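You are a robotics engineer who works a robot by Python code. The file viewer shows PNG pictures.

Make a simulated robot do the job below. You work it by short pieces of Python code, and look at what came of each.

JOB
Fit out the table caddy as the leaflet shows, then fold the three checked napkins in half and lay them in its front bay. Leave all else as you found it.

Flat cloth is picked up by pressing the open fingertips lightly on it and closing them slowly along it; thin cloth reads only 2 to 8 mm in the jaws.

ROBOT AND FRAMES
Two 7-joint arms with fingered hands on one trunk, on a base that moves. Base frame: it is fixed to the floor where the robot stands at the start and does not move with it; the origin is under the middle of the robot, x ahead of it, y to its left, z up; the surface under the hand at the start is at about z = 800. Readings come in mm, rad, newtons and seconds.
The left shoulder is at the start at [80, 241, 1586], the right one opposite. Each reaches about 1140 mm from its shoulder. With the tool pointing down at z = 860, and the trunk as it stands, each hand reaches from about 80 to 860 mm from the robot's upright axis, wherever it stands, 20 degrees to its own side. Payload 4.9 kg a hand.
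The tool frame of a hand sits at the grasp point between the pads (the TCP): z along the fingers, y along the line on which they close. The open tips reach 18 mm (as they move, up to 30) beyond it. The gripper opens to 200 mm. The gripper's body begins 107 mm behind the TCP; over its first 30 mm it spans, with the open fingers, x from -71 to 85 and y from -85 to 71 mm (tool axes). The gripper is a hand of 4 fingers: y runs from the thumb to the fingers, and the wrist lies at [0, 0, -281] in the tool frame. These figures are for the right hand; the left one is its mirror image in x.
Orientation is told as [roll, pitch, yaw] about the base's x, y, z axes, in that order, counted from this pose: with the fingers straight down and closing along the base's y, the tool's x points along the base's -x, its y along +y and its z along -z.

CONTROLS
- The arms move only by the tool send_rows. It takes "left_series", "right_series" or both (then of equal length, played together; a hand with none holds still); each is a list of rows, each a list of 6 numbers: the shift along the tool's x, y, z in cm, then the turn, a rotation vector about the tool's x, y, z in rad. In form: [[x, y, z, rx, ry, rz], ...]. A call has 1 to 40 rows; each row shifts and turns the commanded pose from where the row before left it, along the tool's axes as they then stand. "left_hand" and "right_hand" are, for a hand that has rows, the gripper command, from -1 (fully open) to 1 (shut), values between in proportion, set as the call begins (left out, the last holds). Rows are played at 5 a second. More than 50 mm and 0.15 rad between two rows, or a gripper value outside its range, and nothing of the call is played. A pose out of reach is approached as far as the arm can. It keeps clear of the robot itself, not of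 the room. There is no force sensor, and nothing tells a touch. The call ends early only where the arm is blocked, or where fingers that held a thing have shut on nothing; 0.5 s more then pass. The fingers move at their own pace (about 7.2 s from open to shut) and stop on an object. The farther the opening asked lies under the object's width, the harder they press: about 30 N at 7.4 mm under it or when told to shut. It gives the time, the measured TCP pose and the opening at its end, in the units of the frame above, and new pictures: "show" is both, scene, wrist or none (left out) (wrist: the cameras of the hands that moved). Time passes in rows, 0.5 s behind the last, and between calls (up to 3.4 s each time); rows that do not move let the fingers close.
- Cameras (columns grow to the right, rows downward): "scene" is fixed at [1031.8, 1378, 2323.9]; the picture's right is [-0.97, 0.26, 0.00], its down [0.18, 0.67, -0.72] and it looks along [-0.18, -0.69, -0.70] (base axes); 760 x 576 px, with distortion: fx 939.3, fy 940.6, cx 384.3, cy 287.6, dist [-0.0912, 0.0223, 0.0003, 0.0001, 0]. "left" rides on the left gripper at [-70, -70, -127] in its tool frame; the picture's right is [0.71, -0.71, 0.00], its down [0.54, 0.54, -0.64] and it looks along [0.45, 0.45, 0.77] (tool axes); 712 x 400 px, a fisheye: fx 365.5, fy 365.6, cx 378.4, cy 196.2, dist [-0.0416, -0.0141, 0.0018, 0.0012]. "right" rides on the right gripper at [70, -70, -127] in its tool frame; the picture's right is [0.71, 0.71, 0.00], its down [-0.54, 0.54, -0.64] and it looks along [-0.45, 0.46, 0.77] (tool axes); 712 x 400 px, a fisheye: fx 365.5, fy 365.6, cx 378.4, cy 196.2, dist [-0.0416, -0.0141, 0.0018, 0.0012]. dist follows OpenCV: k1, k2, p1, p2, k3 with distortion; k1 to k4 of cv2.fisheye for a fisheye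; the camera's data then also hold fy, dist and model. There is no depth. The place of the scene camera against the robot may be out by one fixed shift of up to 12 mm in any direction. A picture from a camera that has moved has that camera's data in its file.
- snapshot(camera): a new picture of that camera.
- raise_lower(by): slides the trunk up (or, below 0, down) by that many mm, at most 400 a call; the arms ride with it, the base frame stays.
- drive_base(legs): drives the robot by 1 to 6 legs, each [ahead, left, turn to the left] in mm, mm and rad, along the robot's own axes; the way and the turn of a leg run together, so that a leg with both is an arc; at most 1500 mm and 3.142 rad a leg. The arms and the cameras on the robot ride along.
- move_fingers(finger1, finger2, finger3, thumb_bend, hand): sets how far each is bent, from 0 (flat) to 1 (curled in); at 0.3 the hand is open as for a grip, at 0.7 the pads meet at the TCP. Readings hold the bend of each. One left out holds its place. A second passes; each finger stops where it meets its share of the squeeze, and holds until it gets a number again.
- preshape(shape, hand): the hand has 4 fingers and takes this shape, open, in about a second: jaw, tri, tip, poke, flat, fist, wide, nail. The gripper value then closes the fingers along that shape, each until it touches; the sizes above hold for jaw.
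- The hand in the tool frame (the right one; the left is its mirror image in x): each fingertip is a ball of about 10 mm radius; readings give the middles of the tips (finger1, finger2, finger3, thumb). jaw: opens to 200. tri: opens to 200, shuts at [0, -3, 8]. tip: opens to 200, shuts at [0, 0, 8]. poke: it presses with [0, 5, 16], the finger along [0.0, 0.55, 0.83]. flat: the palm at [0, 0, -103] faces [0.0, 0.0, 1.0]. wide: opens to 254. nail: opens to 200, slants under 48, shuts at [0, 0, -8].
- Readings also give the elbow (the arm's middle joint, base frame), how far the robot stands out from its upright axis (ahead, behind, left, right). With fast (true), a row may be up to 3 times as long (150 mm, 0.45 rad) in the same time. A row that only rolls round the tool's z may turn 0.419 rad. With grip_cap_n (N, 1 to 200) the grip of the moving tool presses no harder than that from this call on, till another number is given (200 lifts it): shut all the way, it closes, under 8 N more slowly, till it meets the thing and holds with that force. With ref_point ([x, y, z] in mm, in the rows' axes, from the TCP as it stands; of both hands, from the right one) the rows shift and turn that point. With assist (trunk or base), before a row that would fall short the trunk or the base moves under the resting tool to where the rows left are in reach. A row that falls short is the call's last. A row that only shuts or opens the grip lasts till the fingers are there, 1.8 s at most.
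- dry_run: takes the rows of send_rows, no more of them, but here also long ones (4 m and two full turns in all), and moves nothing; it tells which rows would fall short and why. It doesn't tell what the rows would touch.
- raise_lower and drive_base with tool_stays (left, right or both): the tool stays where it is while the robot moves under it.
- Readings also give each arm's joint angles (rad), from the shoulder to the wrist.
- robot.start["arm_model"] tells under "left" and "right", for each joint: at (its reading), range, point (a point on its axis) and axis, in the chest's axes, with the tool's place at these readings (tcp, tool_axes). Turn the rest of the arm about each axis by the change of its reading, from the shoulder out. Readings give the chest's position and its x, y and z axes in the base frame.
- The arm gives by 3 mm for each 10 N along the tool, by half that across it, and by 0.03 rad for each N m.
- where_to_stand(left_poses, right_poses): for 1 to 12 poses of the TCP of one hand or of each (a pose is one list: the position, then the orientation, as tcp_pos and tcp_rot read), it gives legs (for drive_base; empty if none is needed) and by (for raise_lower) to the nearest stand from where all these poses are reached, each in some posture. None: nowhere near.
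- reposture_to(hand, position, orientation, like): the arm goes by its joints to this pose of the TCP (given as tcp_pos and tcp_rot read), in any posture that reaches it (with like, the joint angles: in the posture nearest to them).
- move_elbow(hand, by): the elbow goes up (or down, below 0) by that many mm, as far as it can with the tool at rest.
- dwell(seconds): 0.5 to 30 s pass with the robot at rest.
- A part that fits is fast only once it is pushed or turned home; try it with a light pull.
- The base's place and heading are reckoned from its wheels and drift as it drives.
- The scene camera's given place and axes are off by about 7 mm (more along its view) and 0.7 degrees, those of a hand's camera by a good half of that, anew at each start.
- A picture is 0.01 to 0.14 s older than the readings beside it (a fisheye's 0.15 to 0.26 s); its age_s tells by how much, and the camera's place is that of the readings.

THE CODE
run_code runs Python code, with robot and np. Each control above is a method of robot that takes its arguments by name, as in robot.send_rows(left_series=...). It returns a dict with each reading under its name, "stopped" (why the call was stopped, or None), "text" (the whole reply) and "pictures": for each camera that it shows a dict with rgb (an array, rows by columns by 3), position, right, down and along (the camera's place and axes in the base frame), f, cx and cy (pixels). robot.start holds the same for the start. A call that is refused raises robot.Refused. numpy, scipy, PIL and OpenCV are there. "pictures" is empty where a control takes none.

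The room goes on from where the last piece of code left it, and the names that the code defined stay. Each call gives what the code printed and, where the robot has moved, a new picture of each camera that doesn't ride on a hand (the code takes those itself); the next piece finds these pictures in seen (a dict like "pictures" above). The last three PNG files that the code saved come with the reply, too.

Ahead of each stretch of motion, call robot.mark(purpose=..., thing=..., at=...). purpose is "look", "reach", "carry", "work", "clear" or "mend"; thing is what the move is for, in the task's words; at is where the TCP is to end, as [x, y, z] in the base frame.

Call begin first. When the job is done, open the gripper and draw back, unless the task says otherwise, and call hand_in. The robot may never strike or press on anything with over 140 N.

Request:
begin()

```text
The code runs in /workdir/runs/start0.
time: 0.0
left_tcp_pos: [520.3, 272.8, 933.8]
left_tcp_rot: [0.0, 0.0, -0.002]
left_grip_width: 200.0
left_shape: jaw
left_bend: [0.3, 0.3, 0.3, 0.3]
left_fingertips: [[-109.1, 0.6, 7.8], [0.1, 110.1, 8.6], [109.7, 0.3, 7.9], [-1.2, -109.9, 8.7]]
left_joint angles: [-1.62, -0.424, 1.337, 1.885, 0.419, -1.759, 1.958]
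left_elbow: [129.0, 414.0, 1174.0]
right_tcp_pos: [527.7, -256.4, 990.0]
right_tcp_rot: [-0.002, 0.002, 0.0]
right_grip_width: 200.0
right_shape: jaw
right_bend: [0.3, 0.3, 0.3, 0.3]
right_fingertips: [[108.8, 0.6, 7.9], [0.1, 109.8, 8.7], [-108.8, -0.2, 8.2], [0.0, -109.9, 8.1]]
right_joint angles: [1.307, 0.702, -1.808, 1.974, 0.688, -1.731, -0.869]
right_elbow: [192.0, -502.0, 1238.0]
trunk travel left (down, up): [-604.0, 236.0]
robot x, y, heading: [-0.3, 1.8, -0.002]
stands out: [650.0, 300.0, 500.0, 590.0]
chest position: [4.7, -0.4, 1585.8]
chest axes: [[1.0, -0.0001, -0.003], [0.0001, 1.0, 0.0002], [0.003, -0.0002, 1.0]]
at 0 s; pictures: scene
```

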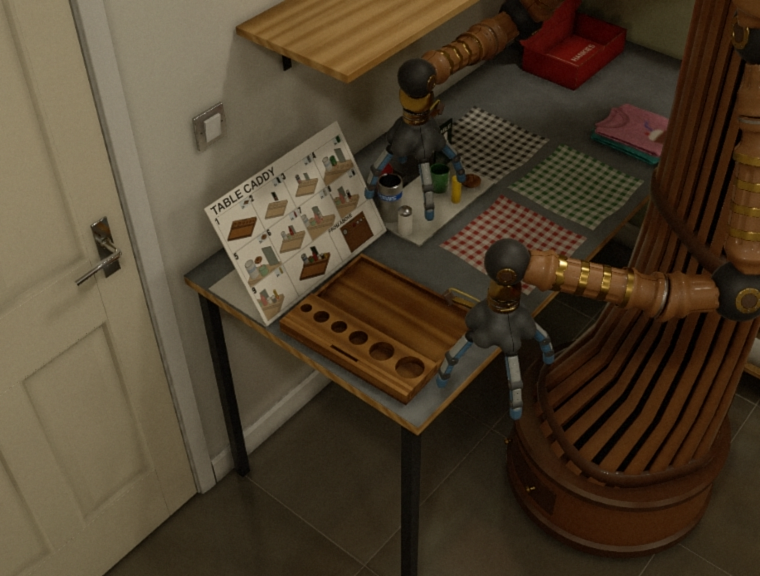

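```python
import numpy as np, cv2
from PIL import Image
print(robot.start.keys())
for k,v in robot.start.items():
    if k not in ('pictures','text'): print(k, v)
P={}
for c in ['scene','left','right']:
    r=robot.snapshot(camera=c)
    p=r['pictures'][c]; P[c]=p
    print(c,{k:v for k,v in p.items() if k!='rgb'})
    im=Image.fromarray(p['rgb']); im=im.resize((im.width*2,im.height*2),Image.LANCZOS); im.save(f'{c}.png')
```

```text
dict_keys(['stopped', 'text', 'time', 'left_tcp_pos', 'left_tcp_rot', 'left_grip_width', 'left_shape', 'left_bend', 'left_fingertips', 'left_joint angles', 'left_elbow', 'right_tcp_pos', 'right_tcp_rot', 'right_grip_width', 'right_shape', 'right_bend', 'right_fingertips', 'right_joint angles', 'right_elbow', 'trunk travel left (down, up)', 'robot x, y, heading', 'stands out', 'chest position', 'chest axes', 'pictures', 'arm_model'])
stopped None
time 0.0
left_tcp_pos [520.3, 272.8, 933.8]
left_tcp_rot [0.0, 0.0, -0.002]
left_grip_width 200.0
left_shape jaw
left_bend [0.3, 0.3, 0.3, 0.3]
left_fingertips [[-109.1, 0.6, 7.8], [0.1, 110.1, 8.6], [109.7, 0.3, 7.9], [-1.2, -109.9, 8.7]]
left_joint angles [-1.62, -0.424, 1.337, 1.885, 0.419, -1.759, 1.958]
left_elbow [129.0, 414.0, 1174.0]
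right_tcp_pos [527.7, -256.4, 990.0]
right_tcp_rot [-0.002, 0.002, 0.0]
right_grip_width 200.0
right_shape jaw
right_bend [0.3, 0.3, 0.3, 0.3]
right_fingertips [[108.8, 0.6, 7.9], [0.1, 109.8, 8.7], [-108.8, -0.2, 8.2], [0.0, -109.9, 8.1]]
right_joint angles [1.307, 0.702, -1.808, 1.974, 0.688, -1.731, -0.869]
right_elbow [192.0, -502.0, 1238.0]
trunk travel left (down, up) [-604.0, 236.0]
robot x, y, heading [-0.3, 1.8, -0.002]
stands out [650.0, 300.0, 500.0, 590.0]
chest position [4.7, -0.4, 1585.8]
chest axes [[1.0, -0.0001, -0.003], [0.0001, 1.0, 0.0002], [0.003, -0.0002, 1.0]]
arm_model {'left': {'at': [-1.61879, -0.42394, 1.33675, 1.88513, 0.4194, -1.75982, 1.95843], 'range': [[-1.8675, 1.8675], [-1.15192, 2.16421], [-2.56563, 2.56563], [0.03491, 2.56563], [-2.86234, 2.86234], [-2.00713, 2.00713], [-3.00197, 3.00197]], 'point': [[75.0, 241.3, 110.6], [75.3, 241.3, 0.3], [78.3, 296.4, -122.0], [125.2, 414.3, -411.1], [258.2, 378.0, -422.6], [513.0, 273.5, -368.2], [513.5, 273.5, -438.2]], 'axis': [[-0.003, 0.0002, 1.0], [-0.9988, 0.048, -0.003], [-0.0225, -0.4107, 0.9115], [-0.273, -0.8745, -0.4008], [-0.9077, 0.3722, -0.1939], [-0.3792, -0.9253, -0.0015], [-0.0062, 0.0009, 1.0]], 'slides': [False, False, False, False, False, False, False], 'tcp': [514.8, 273.3, -648.9], 'tool_axes': [[-1.0, 0.0012, -0.0062], [0.0012, 1.0, -0.0009], [0.0062, -0.0009, -1.0]]}, 'right': {'at': [1.3069, 0.70215, -1.80851, 1.97362, 0.68731, -1.73067, -0.86917], 'range': [[-1.8675, 1.8675], [-1.15192, 2.16421], [-2.56563, 2.56563], [0.03491, 2.56563], [-2.86234, 2.86234], [-2.00713, 2.00713], [-3.00197, 3.00197]], 'point': [[75.0, -240.5, 110.7], [75.3, -240.6, 0.4], [98.2, -324.2, -101.9], [188.6, -501.8, -346.9], [309.1, -434.4, -357.0], [520.6, -255.5, -311.7], [520.9, -255.6, -381.7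]], 'axis': [[0.003, -0.0002, -1.0], [-0.9654, -0.2609, -0.0028], [0.1708, -0.6237, -0.7628], [0.4191, -0.6547, 0.6291], [0.7534, 0.6374, 0.1615], [0.6454, -0.7638, 0.0039], [0.0043, -0.0015, -1.0]], 'slides': [False, False, False, False, False, False, False], 'tcp': [521.8, -255.9, -592.4], 'tool_axes': [[-1.0, 0.0, -0.0043], [0.0, 1.0, -0.0015], [0.0043, -0.0015, -1.0]]}}
scene {'position': array([1031.8, 1378. , 2323.9]), 'right': array([-0.9663,  0.2576,  0.    ]), 'down': array([ 0.1793,  0.6728, -0.7178]), 'along': array([-0.1849, -0.6936, -0.6963]), 'f': 939.3, 'cx': 384.3, 'cy': 287.6, 'fy': 940.6, 'dist': array([-0.0912,  0.0223,  0.0003,  0.0001,  0.    ]), 'model': 'radial', 'age_s': 0.101}
left {'position': array([ 589.8,  203.3, 1060.8]), 'right': array([-0.7082, -0.706 ,  0.0012]), 'down': array([-0.5407,  0.5435,  0.6421]), 'along': array([-0.454 ,  0.4541, -0.7666]), 'f': 365.5, 'cx': 378.4, 'cy': 196.2, 'fy': 365.6, 'dist': array([-0.0416, -0.0141,  0.0018,  0.0012]), 'model': 'fisheye', 'age_s': 0.177}
right {'position': array([ 457.9, -326.1, 1116. ]), 'right': array([-7.068e-01,  7.074e-01, -1.000e-04]), 'down': array([0.5431, 0.5427, 0.6407]), 'along': array([ 0.4533,  0.4528, -0.7678]), 'f': 365.5, 'cx': 378.4, 'cy': 196.2, 'fy': 365.6, 'dist': array([-0.0416, -0.0141,  0.0018,  0.0012]), 'model': 'fisheye', 'age_s': 0.22}
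at 0 s; pictures: scene.png, left.png, right.png
```

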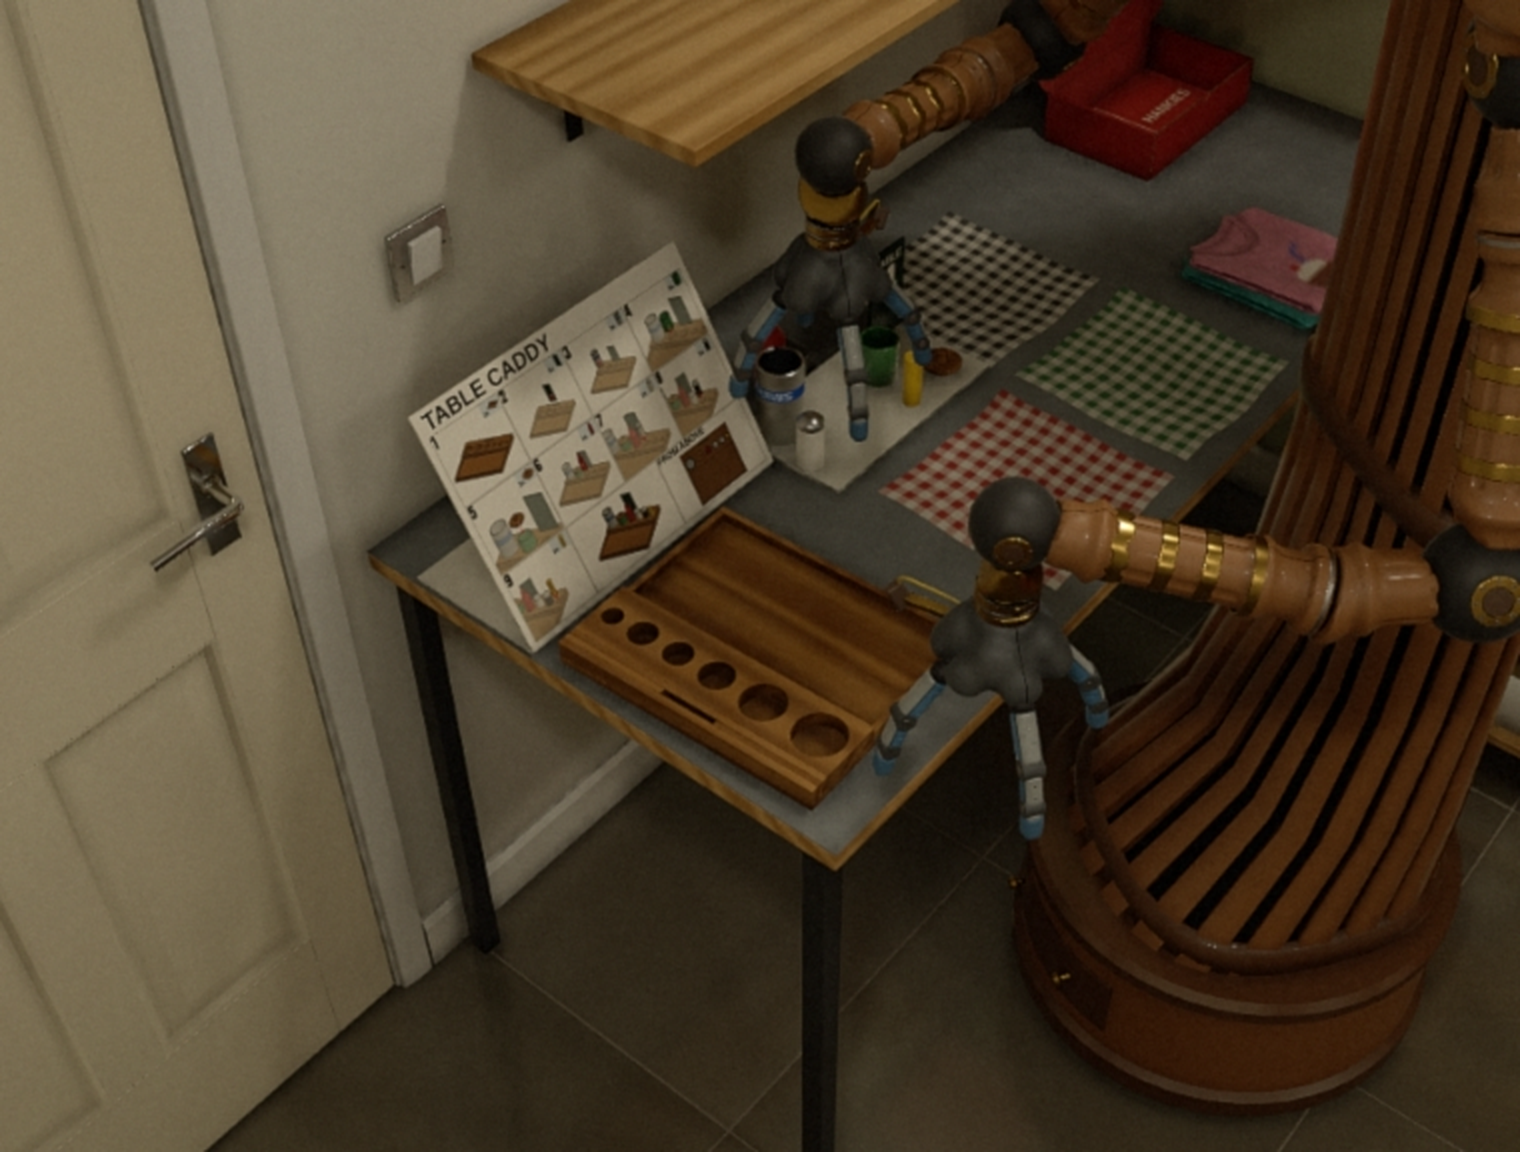

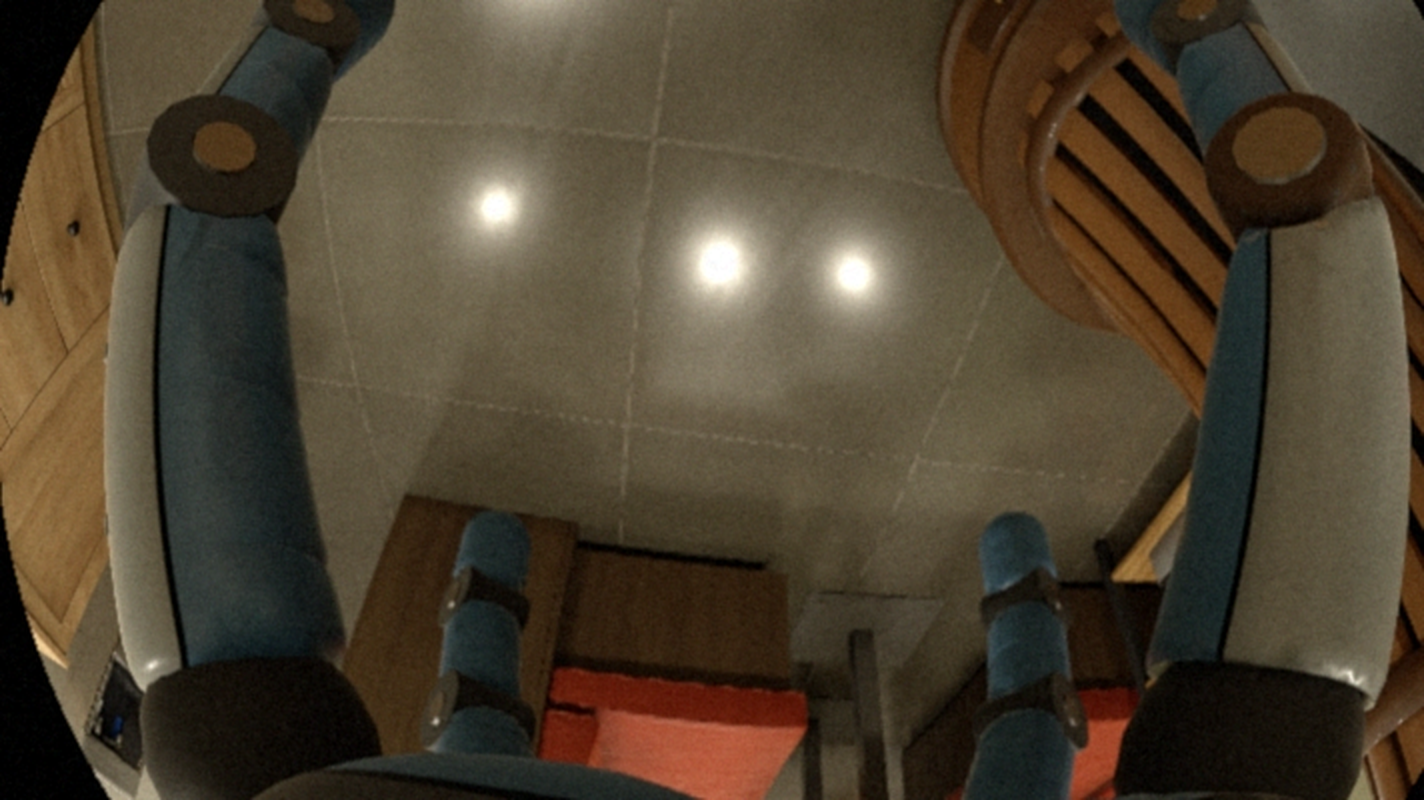

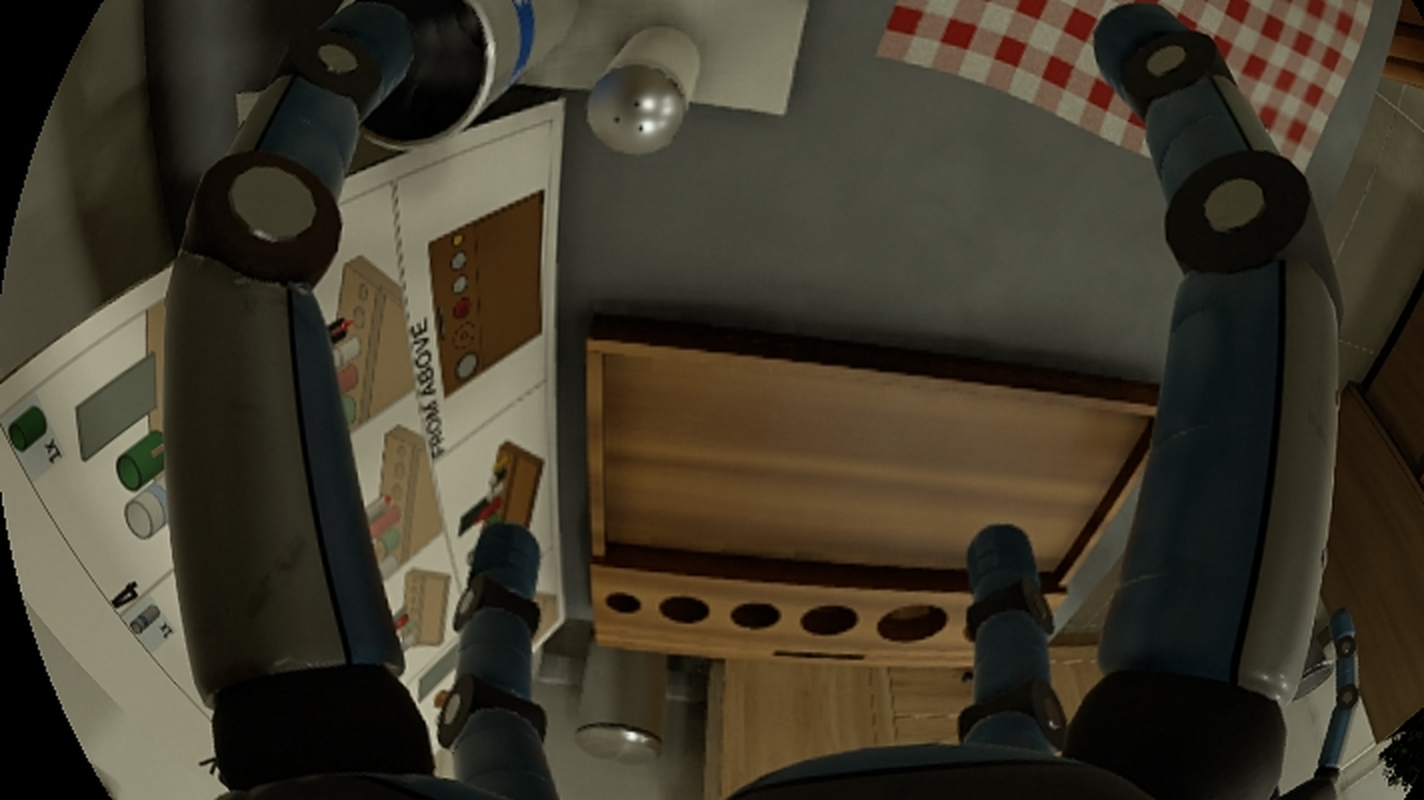

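```python
from scipy.spatial.transform import Rotation as Rot
def camR(p): 
    R=np.array([p['right'],p['down'],p['along']],float)
    u,s,vt=np.linalg.svd(R); return u@vt
def Kmat(p): return np.array([[p['f'],0,p['cx']],[0,p['fy'],p['cy']],[0,0,1.]])
def proj(p,X):
    X=np.atleast_2d(np.array(X,float)); c=(X-p['position'])@camR(p).T
    d=p['dist']
    if p['model']=='fisheye':
        r=np.hypot(c[:,0],c[:,1]); th=np.arctan2(r,c[:,2])
        td=th*(1+d[0]*th**2+d[1]*th**4+d[2]*th**6+d[3]*th**8)
        s=td/np.maximum(r,1e-9)
        return np.c_[p['cx']+p['f']*s*c[:,0],p['cy']+p['fy']*s*c[:,1]]
    x=c[:,0]/c[:,2];y=c[:,1]/c[:,2];r2=x*x+y*y
    k=1+d[0]*r2+d[1]*r2**2+d[4]*r2**3
    xd=x*k+2*d[2]*x*y+d[3]*(r2+2*x*x); yd=y*k+d[2]*(r2+2*y*y)+2*d[3]*x*y
    return np.c_[p['cx']+p['f']*xd,p['cy']+p['fy']*yd]
def ray(p,uv):
    uv=np.atleast_2d(np.array(uv,float)); d=p['dist']
    if p['model']=='fisheye':
        x=(uv[:,0]-p['cx'])/p['f'];y=(uv[:,1]-p['cy'])/p['fy'];td=np.hypot(x,y);th=td.copy()
        for i in range(30):
            f=th*(1+d[0]*th**2+d[1]*th**4+d[2]*th**6+d[3]*th**8)-td
            df=1+3*d[0]*th**2+5*d[1]*th**4+7*d[2]*th**6+9*d[3]*th**8
            th-=f/df
        s=np.sin(th)/np.maximum(td,1e-9); c=np.c_[x*s,y*s,np.cos(th)]
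    else:
        n=cv2.undistortPoints(uv.reshape(-1,1,2),Kmat(p),np.array(d)).reshape(-1,2)
        c=np.c_[n,np.ones(len(n))]; c/=np.linalg.norm(c,axis=1)[:,None]
    return c@camR(p)
def onz(p,uv,z):
    r=ray(p,uv); t=(z-p['position'][2])/r[:,2]; return p['position']+r*t[:,None]
def tri(obs):
    A=np.zeros((3,3));b=np.zeros(3)
    for p,uv in obs:
        r=ray(p,uv)[0];M=np.eye(3)-np.outer(r,r);A+=M;b+=M@p['position']
    X=np.linalg.solve(A,b)
    return X,[np.round(proj(p,X)[0]-uv,1) for p,uv in obs]
def planeview(p,O,U,V,w,h,s=1.0,gain=1.0):
    # image pixel (i,j) -> O+U*i/s+V*j/s
    ii,jj=np.meshgrid(np.arange(int(w*s)),np.arange(int(h*s)))
    X=np.array(O,float)+ii.reshape(-1,1)/s*np.array(U,float)+jj.reshape(-1,1)/s*np.array(V,float)
    uv=proj(p,X).astype(np.float32).reshape(ii.shape+(2,))
    im=cv2.remap(p['rgb'],uv[...,0],uv[...,1],cv2.INTER_CUBIC)
    return np.clip(im.astype(float)*gain,0,255).astype(np.uint8)
def topview(p,z,x0,x1,y0,y1,s=1.0,gain=1.3,grid=50,name=None):
    # up = +x, left = +y
    im=planeview(p,[x1,y1,z],[0,-1,0],[-1,0,0],y1-y0,x1-x0,s,gain).copy()
    if grid:
        for x in range(int(np.ceil(x0/grid)*grid),int(x1)+1,grid):
            j=int((x1-x)*s); cv2.putText(im,str(x),(2,j-2),cv2.FONT_HERSHEY_SIMPLEX,0.4,(255,255,0),1)
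            for y in range(int(np.ceil(y0/grid)*grid),int(y1)+1,grid):
                i=int((y1-y)*s); cv2.drawMarker(im,(i,j),(0,255,255),cv2.MARKER_CROSS,7,1)
        for y in range(int(np.ceil(y0/grid)*grid),int(y1)+1,grid):
            i=int((y1-y)*s); cv2.putText(im,str(y),(i+2,12),cv2.FONT_HERSHEY_SIMPLEX,0.4,(255,255,0),1)
    if name: Image.fromarray(im).save(name)
    return im
def crop(p,u0,v0,u1,v1,s=6,gain=1.4,name='crop.png',grid=10,gamma=1.0):
    im=p['rgb'][v0:v1,u0:u1]
    im=cv2.resize(im,None,fx=s,fy=s,interpolation=cv2.INTER_CUBIC)
    im=np.clip(255*(im/255.)**gamma*gain,0,255).astype(np.uint8).copy()
    if grid:
        for u in range(int(np.ceil(u0/grid)*grid),u1,grid):
            i=int((u-u0+0.5)*s); cv2.line(im,(i,0),(i,8),(255,255,0),1); cv2.putText(im,str(u),(i+2,18),cv2.FONT_HERSHEY_SIMPLEX,0.38,(255,255,0),1)
        for v in range(int(np.ceil(v0/grid)*grid),v1,grid):
            j=int((v-v0+0.5)*s); cv2.line(im,(0,j),(8,j),(255,255,0),1); cv2.putText(im,str(v),(10,j+4),cv2.FONT_HERSHEY_SIMPLEX,0.38,(255,255,0),1)
    if name: Image.fromarray(im).save(name)
    return im
S0=P['scene']; R0=P['right']; L0=P['left']
src=np.float32([[408,416],[673,243],[774,462],[532,653]])/2-0.25
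H=cv2.getPerspectiveTransform(src,np.float32([[0,0],[1400,0],[1400,1000],[0,1000]]))
im=cv2.warpPerspective(S0['rgb'],H,(1400,1000),flags=cv2.INTER_LANCZOS4)
Image.fromarray(np.clip(im*1.5,0,255).astype(np.uint8)).save('leaf.png')
topview(S0,800,100,1100,-1200,400,s=1.0,gain=1.5,grid=100,name='top.png')
crop(S0,350,90,510,260,s=7,gain=1.8,name='items.png')
```

```text
at 0 s; pictures: leaf.png, top.png, items.png
```

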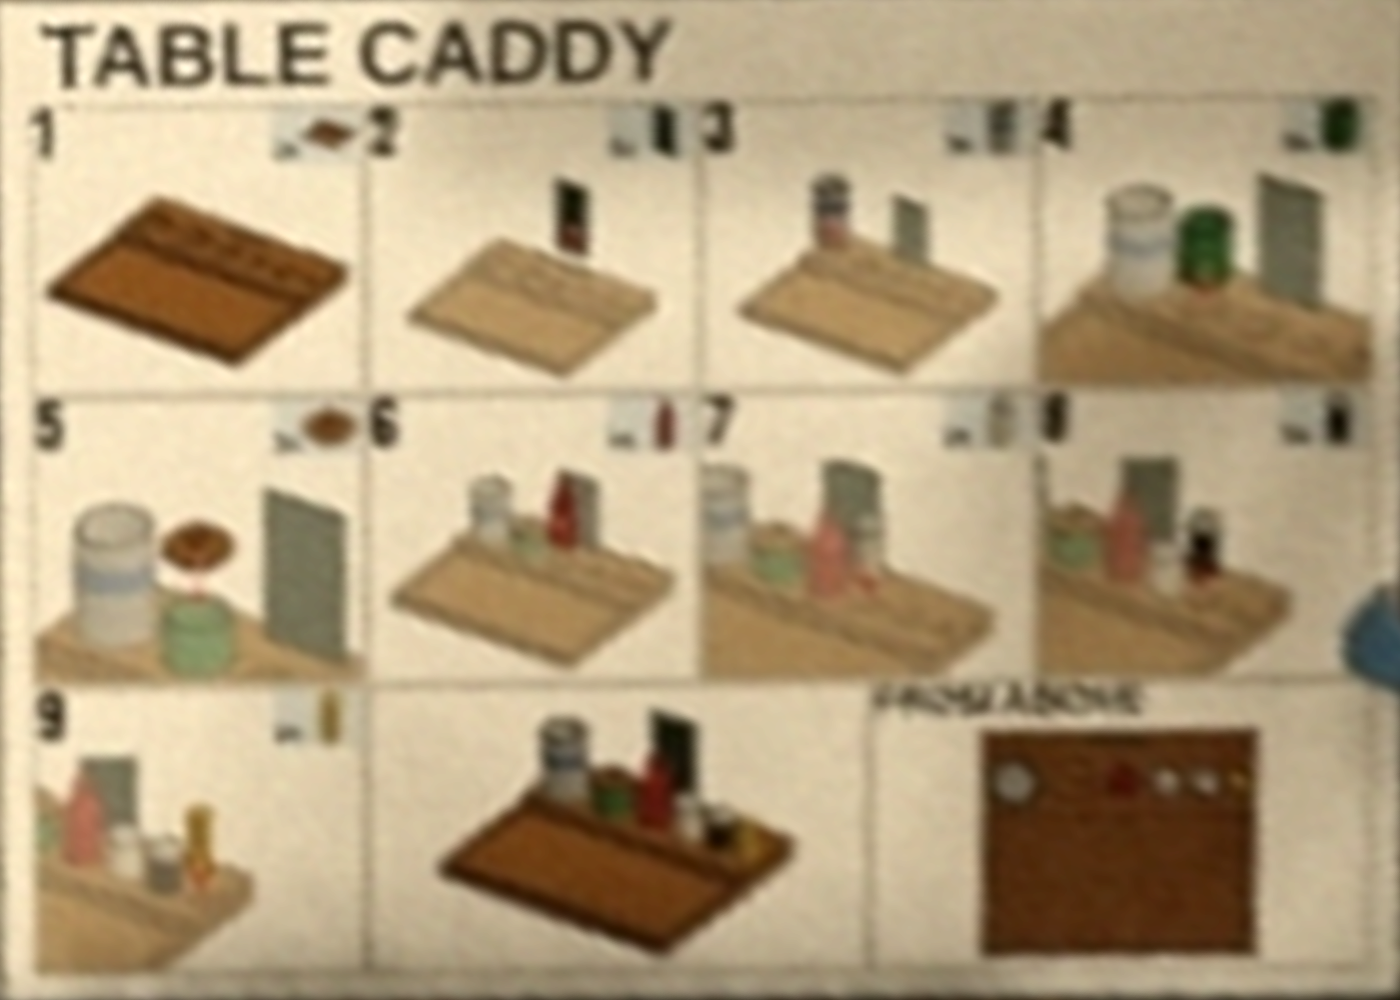

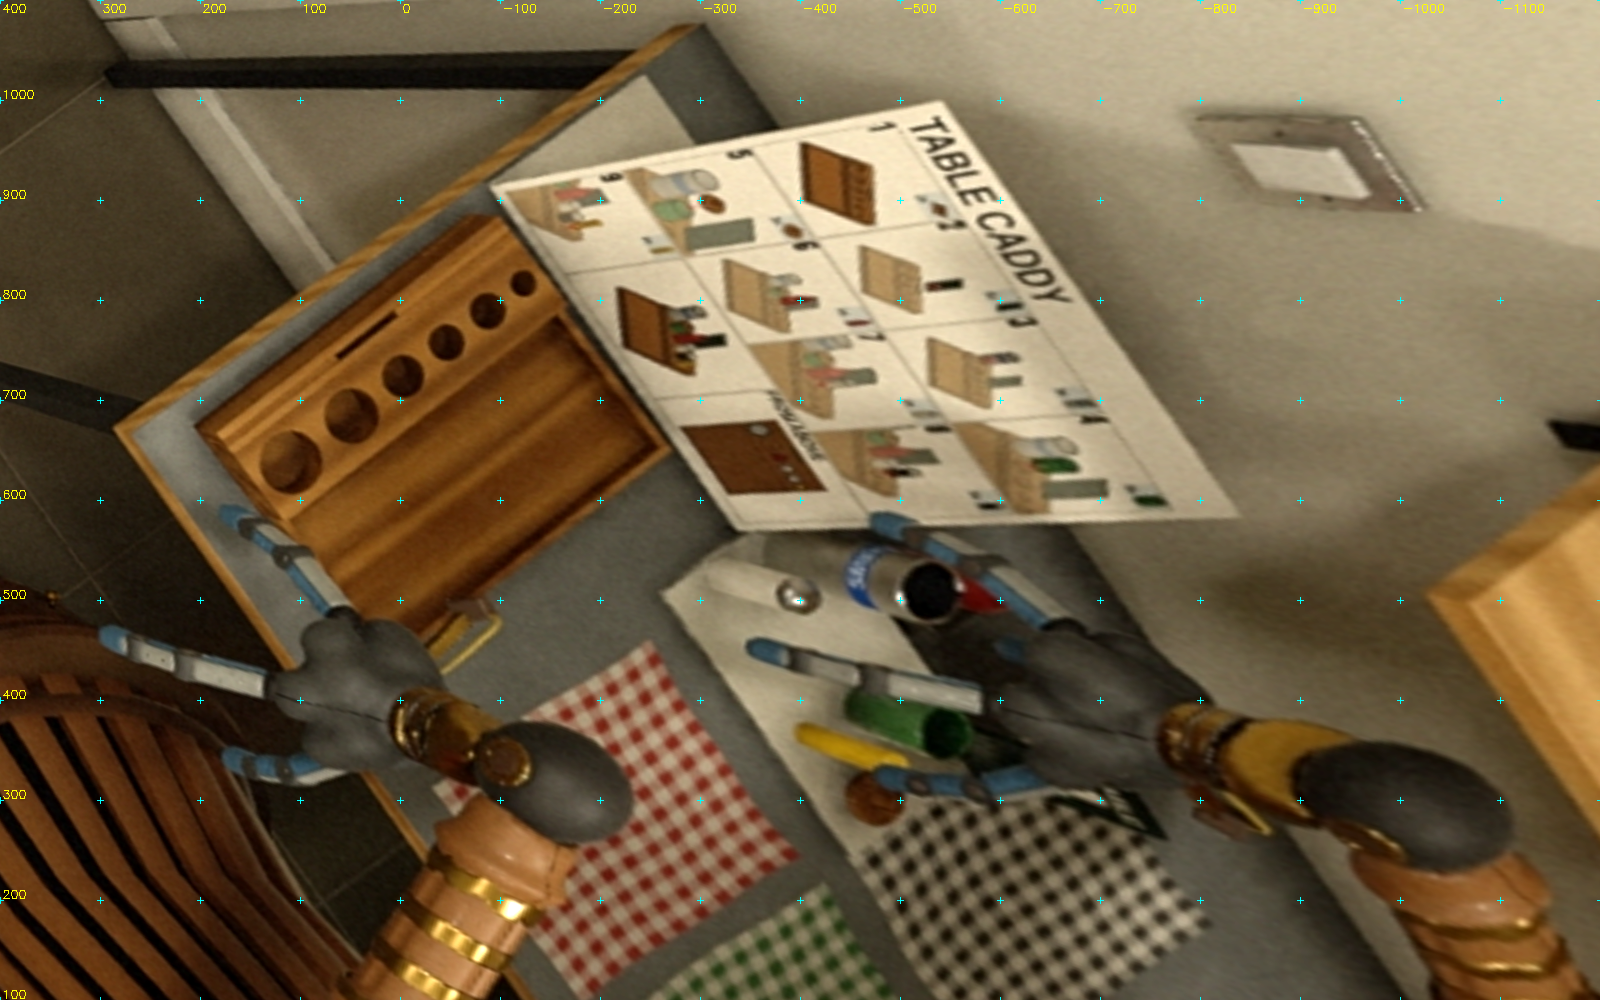

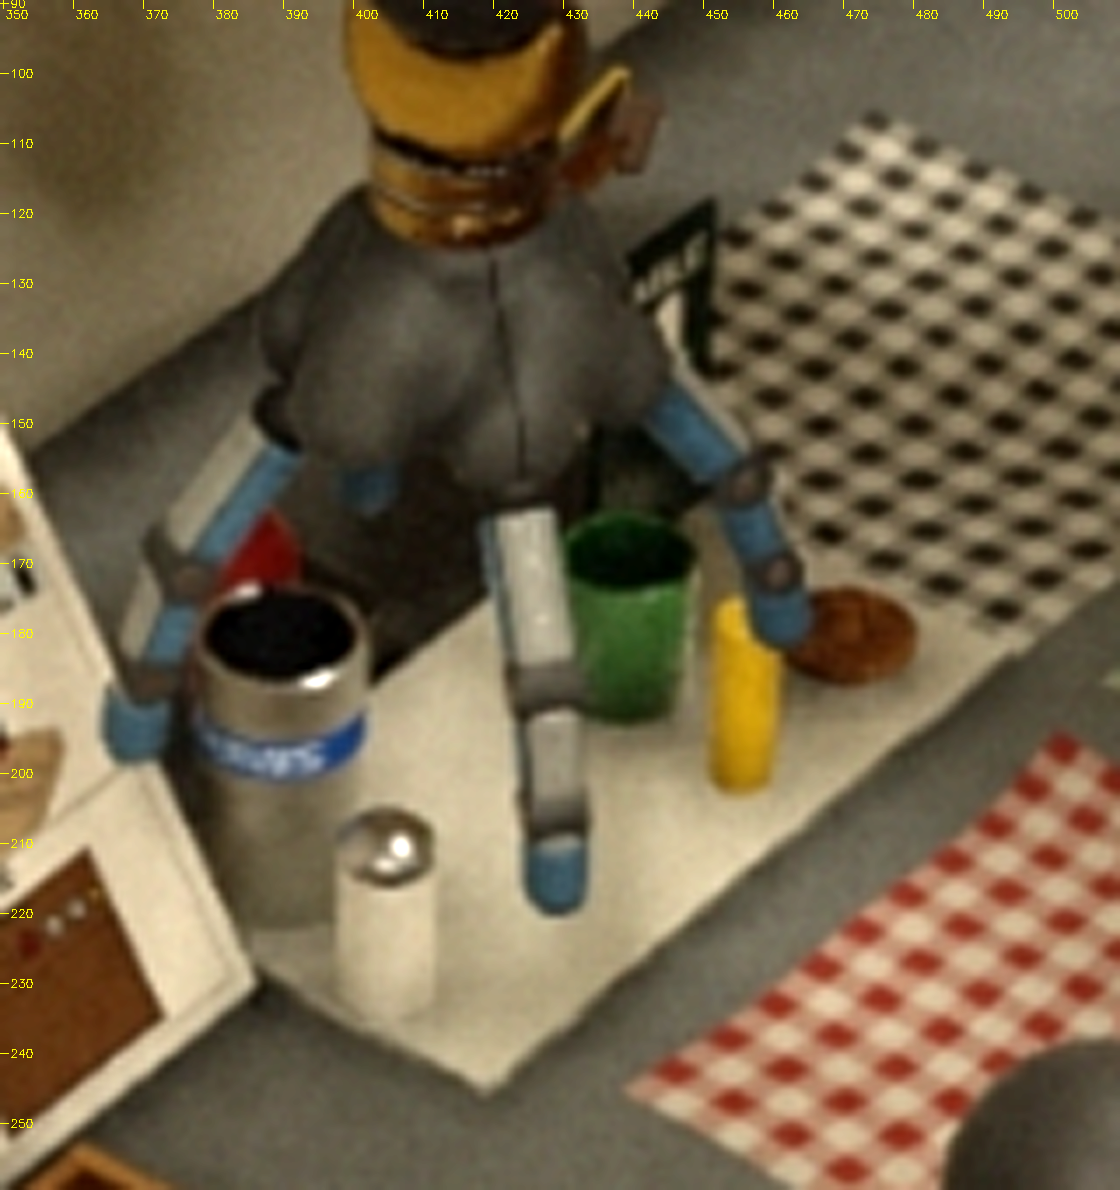

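```python
crop(S0,270,240,480,440,s=6,gain=1.8,name='a.png')
crop(R0,270,130,600,350,s=4,gain=1.6,name='b.png',grid=20)
crop(R0,0,0,330,330,s=4,gain=1.6,name='c.png',grid=20)
```

```text
at 0 s; pictures: a.png, b.png, c.png
```

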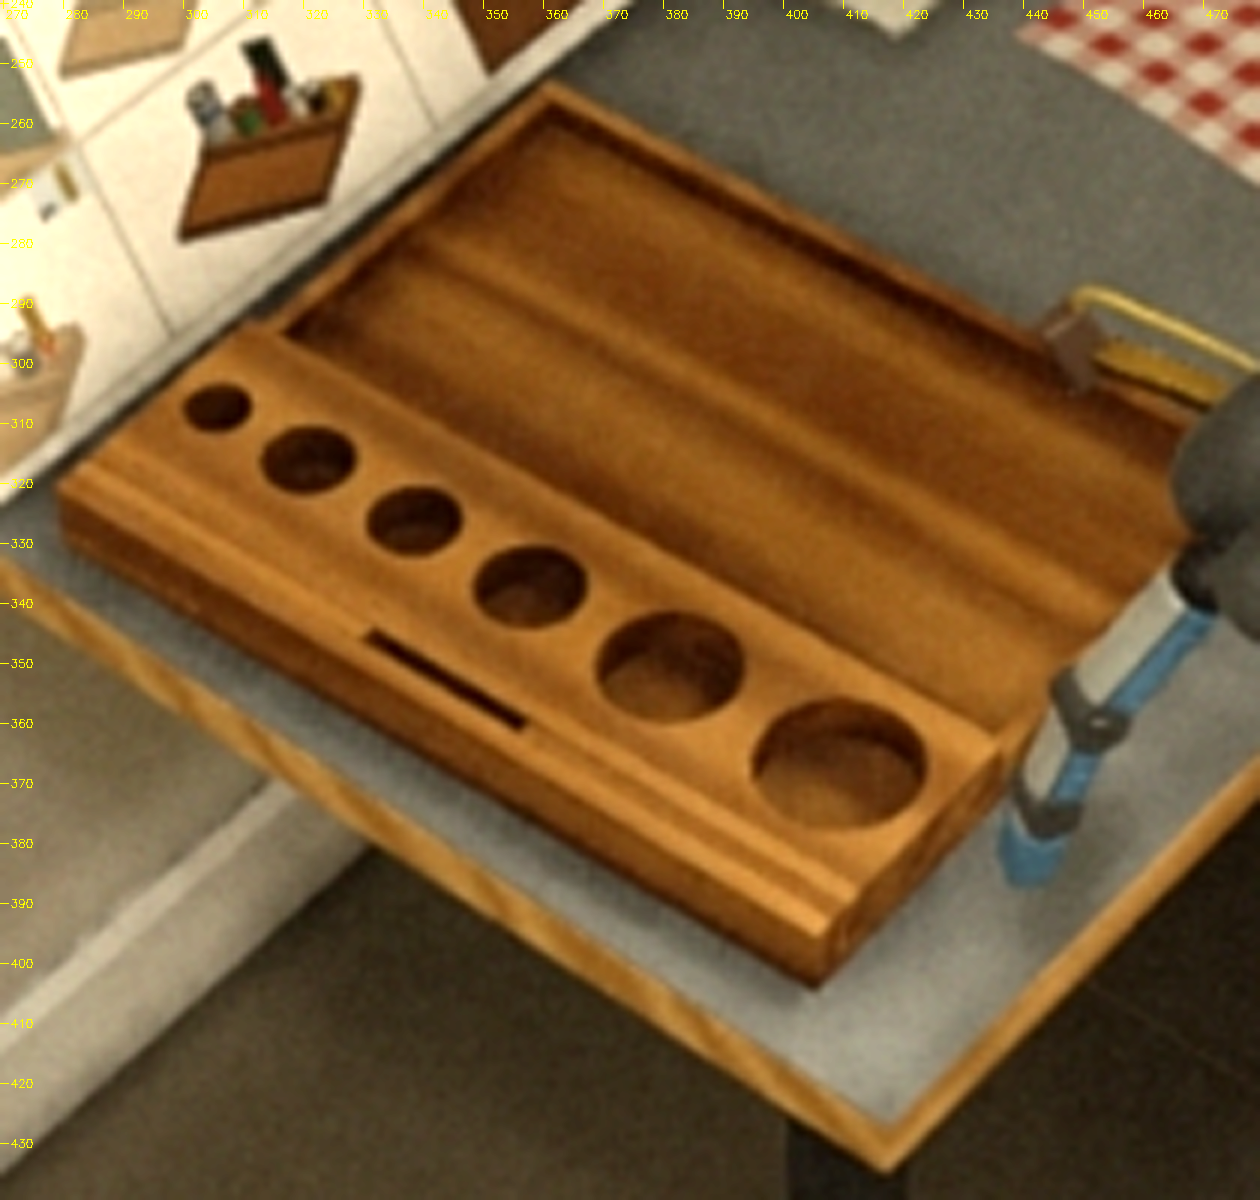

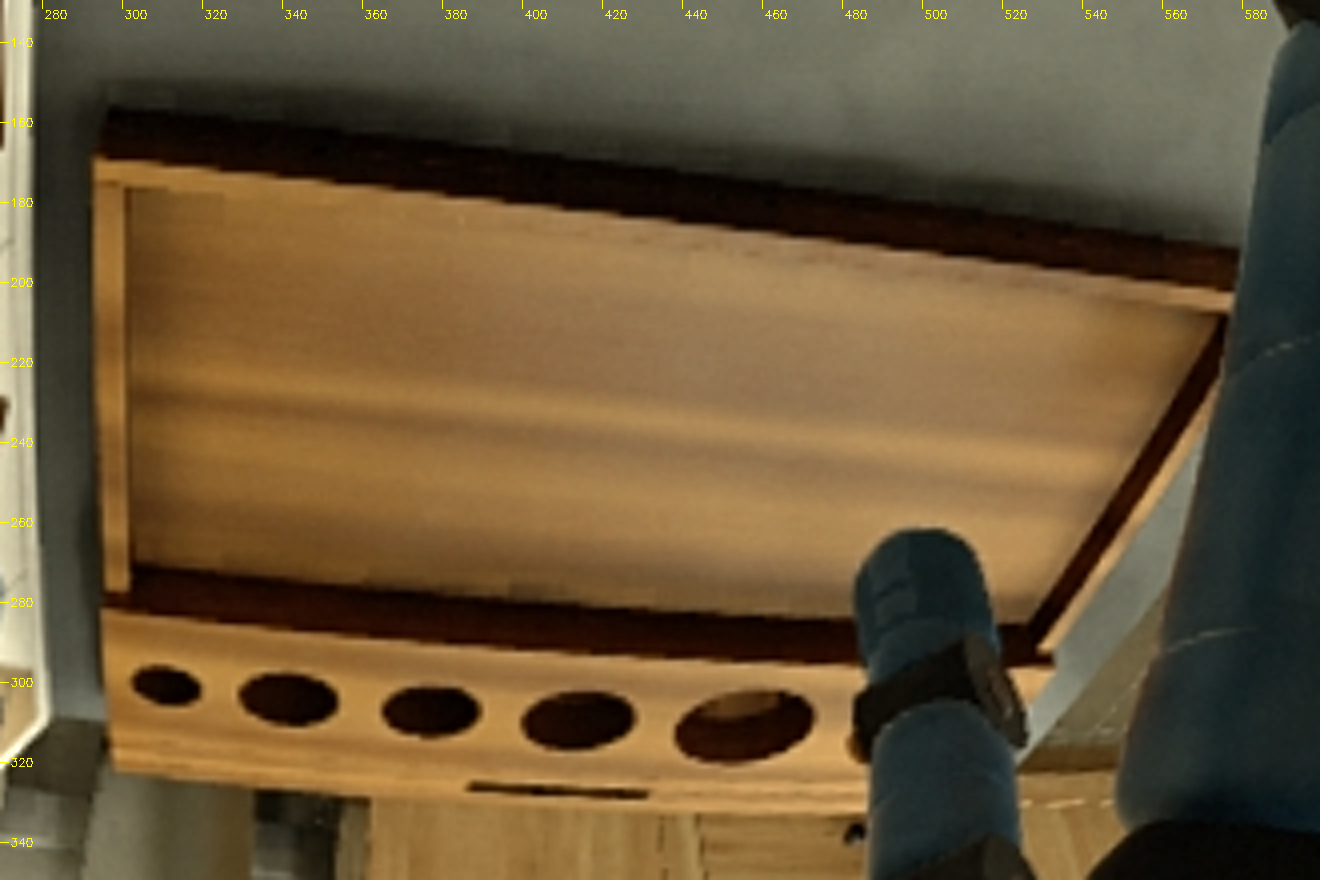

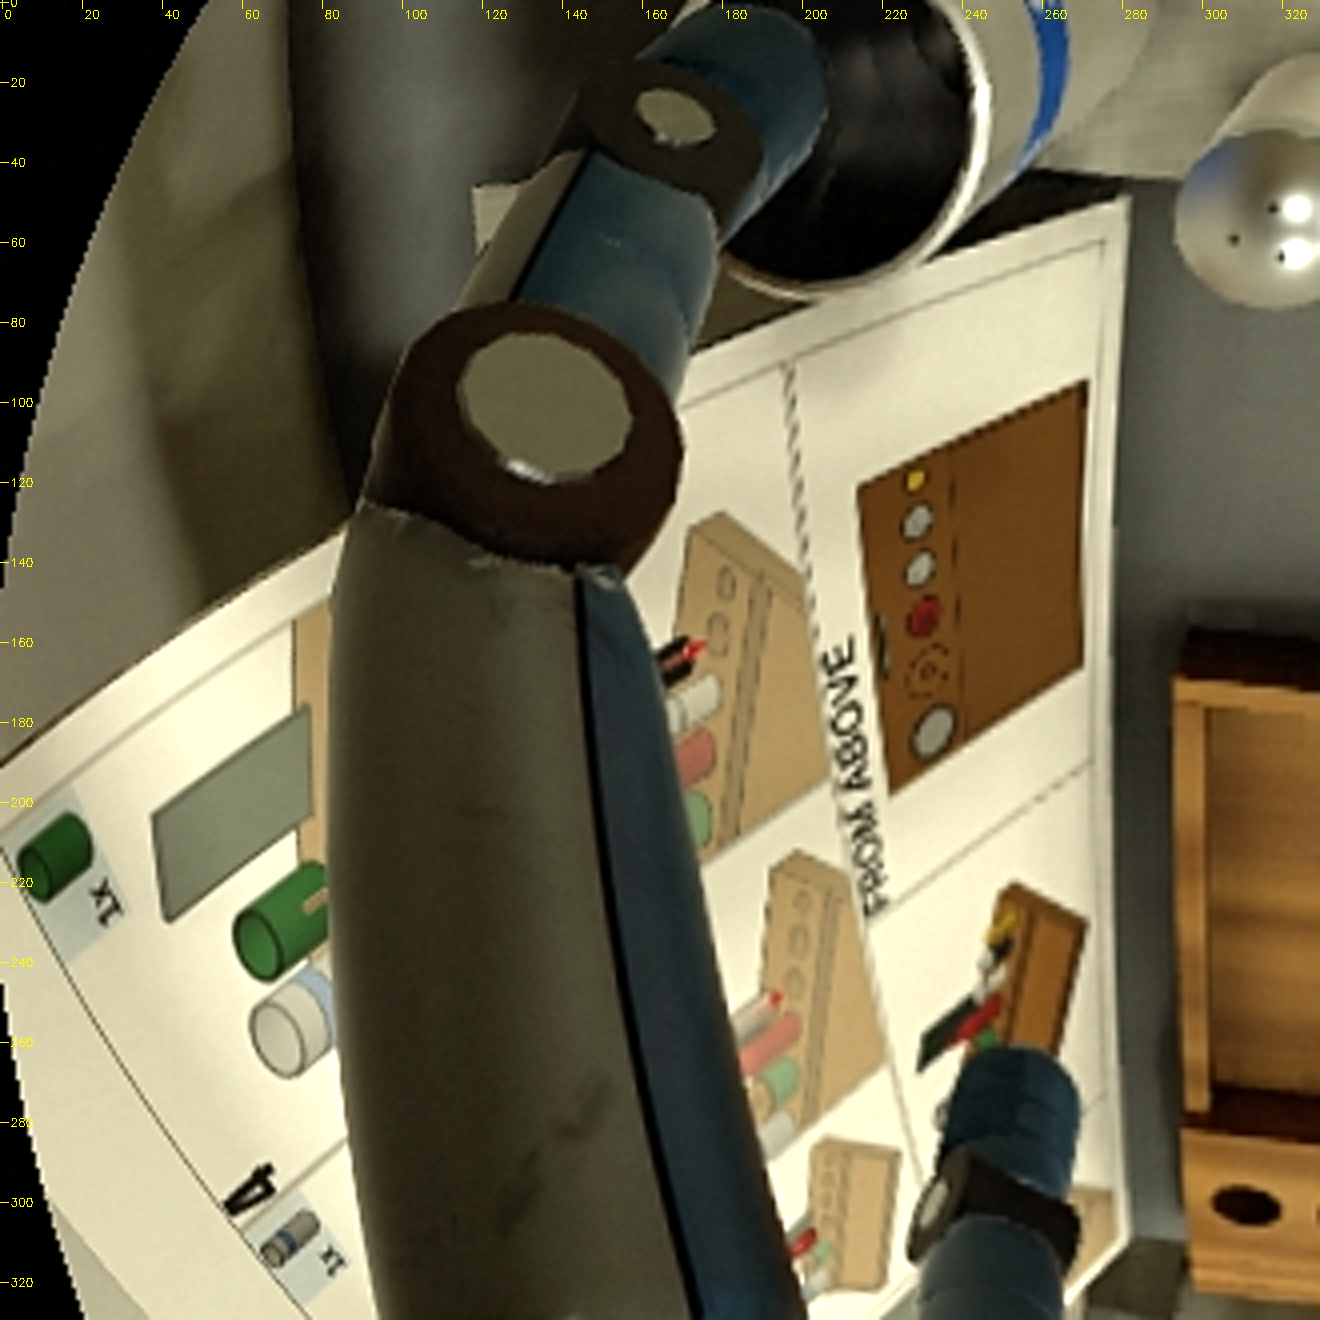

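```python
def cp(u0,v0,s): return lambda x,y:(u0+x/s-0.5,v0+y/s-0.5)
a=cp(270,240,6);b=cp(270,130,4);c=cp(0,0,4);it=cp(350,90,7);f2=cp(0,0,2)
pairs={'h6':(a(217,408),b(166,686)),'h5':(a(308,460),b(288,699)),'h4':(a(414,521),b(431,711)),'h3':(a(530,587),b(578,720)),'h2':(a(670,667),b(744,725)),
's_r':(a(368,633),b(468,787)),'s_l':(a(527,726),b(650,795)),'cFR':(a(548,82),b(93,156)),'cBR':(a(57,485),b(112,771)),'cML':(a(1000,745),b(1054,667)),
'leafBR':(f2(774,462),c(1130,196)),'leafBL':(f2(532,653),c(1130,1240)),'matFL':(it(487,1093),f2(786,114)),'redBL':(it(625,1090),f2(877,56))}
for k,(u,v) in pairs.items():
    X,e=tri([(S0,u),(R0,v)]); print(k,X.round(1),e)
R00=np.diag([-1.,1,-1])
def toolR(rot): return Rot.from_euler('xyz',rot).as_matrix()@R00
def rpy(R): return Rot.from_matrix(R@R00.T).as_euler('xyz')
st=robot.start
for h in ['left','right']:
    T=np.array(st[h+'_fingertips'])@toolR(st[h+'_tcp_rot']).T+st[h+'_tcp_pos']
    print(h,T.round(1),'\nscene',proj(S0,T).round(1),'\nown',proj(P[h],T).round(1))
def overlay(p,pts,u0,v0,u1,v1,s,name,gain=1.5,rad=None,grid=20):
    im=crop(p,u0,v0,u1,v1,s,gain,None,grid)
    for X in np.atleast_2d(pts):
        u,v=proj(p,X)[0]; q=(int((u-u0+.5)*s),int((v-v0+.5)*s))
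        cv2.drawMarker(im,q,(0,255,0),cv2.MARKER_CROSS,9,1)
        if rad: cv2.circle(im,q,int(rad*p['f']/np.linalg.norm(X-p['position'])*s),(0,255,0),1)
    Image.fromarray(im).save(name)
TL=np.array(st['left_fingertips'])@toolR(st['left_tcp_rot']).T+st['left_tcp_pos']
TR=np.array(st['right_fingertips'])@toolR(st['right_tcp_rot']).T+st['right_tcp_pos']
overlay(S0,np.r_[TL,TR],350,140,570,430,4,'a.png',rad=10)
overlay(R0,TR,0,0,712,400,2,'b.png',rad=10,grid=50)
```

```text
h6 [823.4 -91.4 834.4] [array([-0.7, -0.5]), array([ 1.3, -0.6])]
h5 [796.9 -56.8 834.4] [array([-1. , -0.6]), array([ 1.7, -0.7])]
h4 [766.3 -16.6 834.3] [array([-1.2, -0.6]), array([ 1.9, -0.8])]
h3 [733.9  25.9 834.2] [array([-1.5, -0.5]), array([ 2.2, -0.9])]
h2 [695.5  76.2 833.8] [array([-1.7, -0.4]), array([ 2.4, -0.9])]
s_r [795.   32.6 834.4] [array([-1.4, -0.7]), array([ 2. , -0.8])]
s_l [751.2  90.3 834.4] [array([-1.7, -0.6]), array([ 2.3, -0.9])]
cFR [ 659.8 -240.7  829. ] [array([-0.7, -0.4]), array([ 1.8, -0.7])]
cBR [888.6 -68.6 834.4] [array([-1. , -0.8]), array([ 1.6, -0.7])]
cML [594.4 142.6 834.1] [array([-2.2, -0. ]), array([ 2.9, -1. ])]
leafBR [ 575.3 -322.8  813.2] [array([-1. , -0.5]), array([ 2.9, -1.1])]
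leafBL [917.7 -84.8 807. ] [array([-0.7, -0.6]), array([ 1.1, -0.5])]
matFL [ 514.9 -247.6  813.2] [array([-1.4, -0.2]), array([ 3.8, -1.5])]
redBL [ 467.9 -239.8  809.9] [array([-1.7,  0. ]), array([ 4.4, -1.8])]
left [[629.4 273.2 926. ]
 [520.4 382.9 925.2]
 [410.6 273.3 925.9]
 [521.3 162.9 925.1]] 
scene [[438.2 384.9]
 [510.9 417. ]
 [543.7 362.9]
 [472.8 334.3]] 
own [[185.8  22.3]
 [255.2 272.3]
 [501.  272.9]
 [569.1  17.5]]
right [[ 418.9 -255.8  982.3]
 [ 527.6 -146.6  981.1]
 [ 636.5 -256.6  981.6]
 [ 527.7 -366.3  982.1]] 
scene [[458.  181.6]
 [426.8 219. ]
 [367.2 196.7]
 [400.1 161.3]] 
own [[571.4  24.7]
 [501.7 273.6]
 [255.7 273.6]
 [184.3  22.2]]
at 0 s; pictures: a.png, b.png
```

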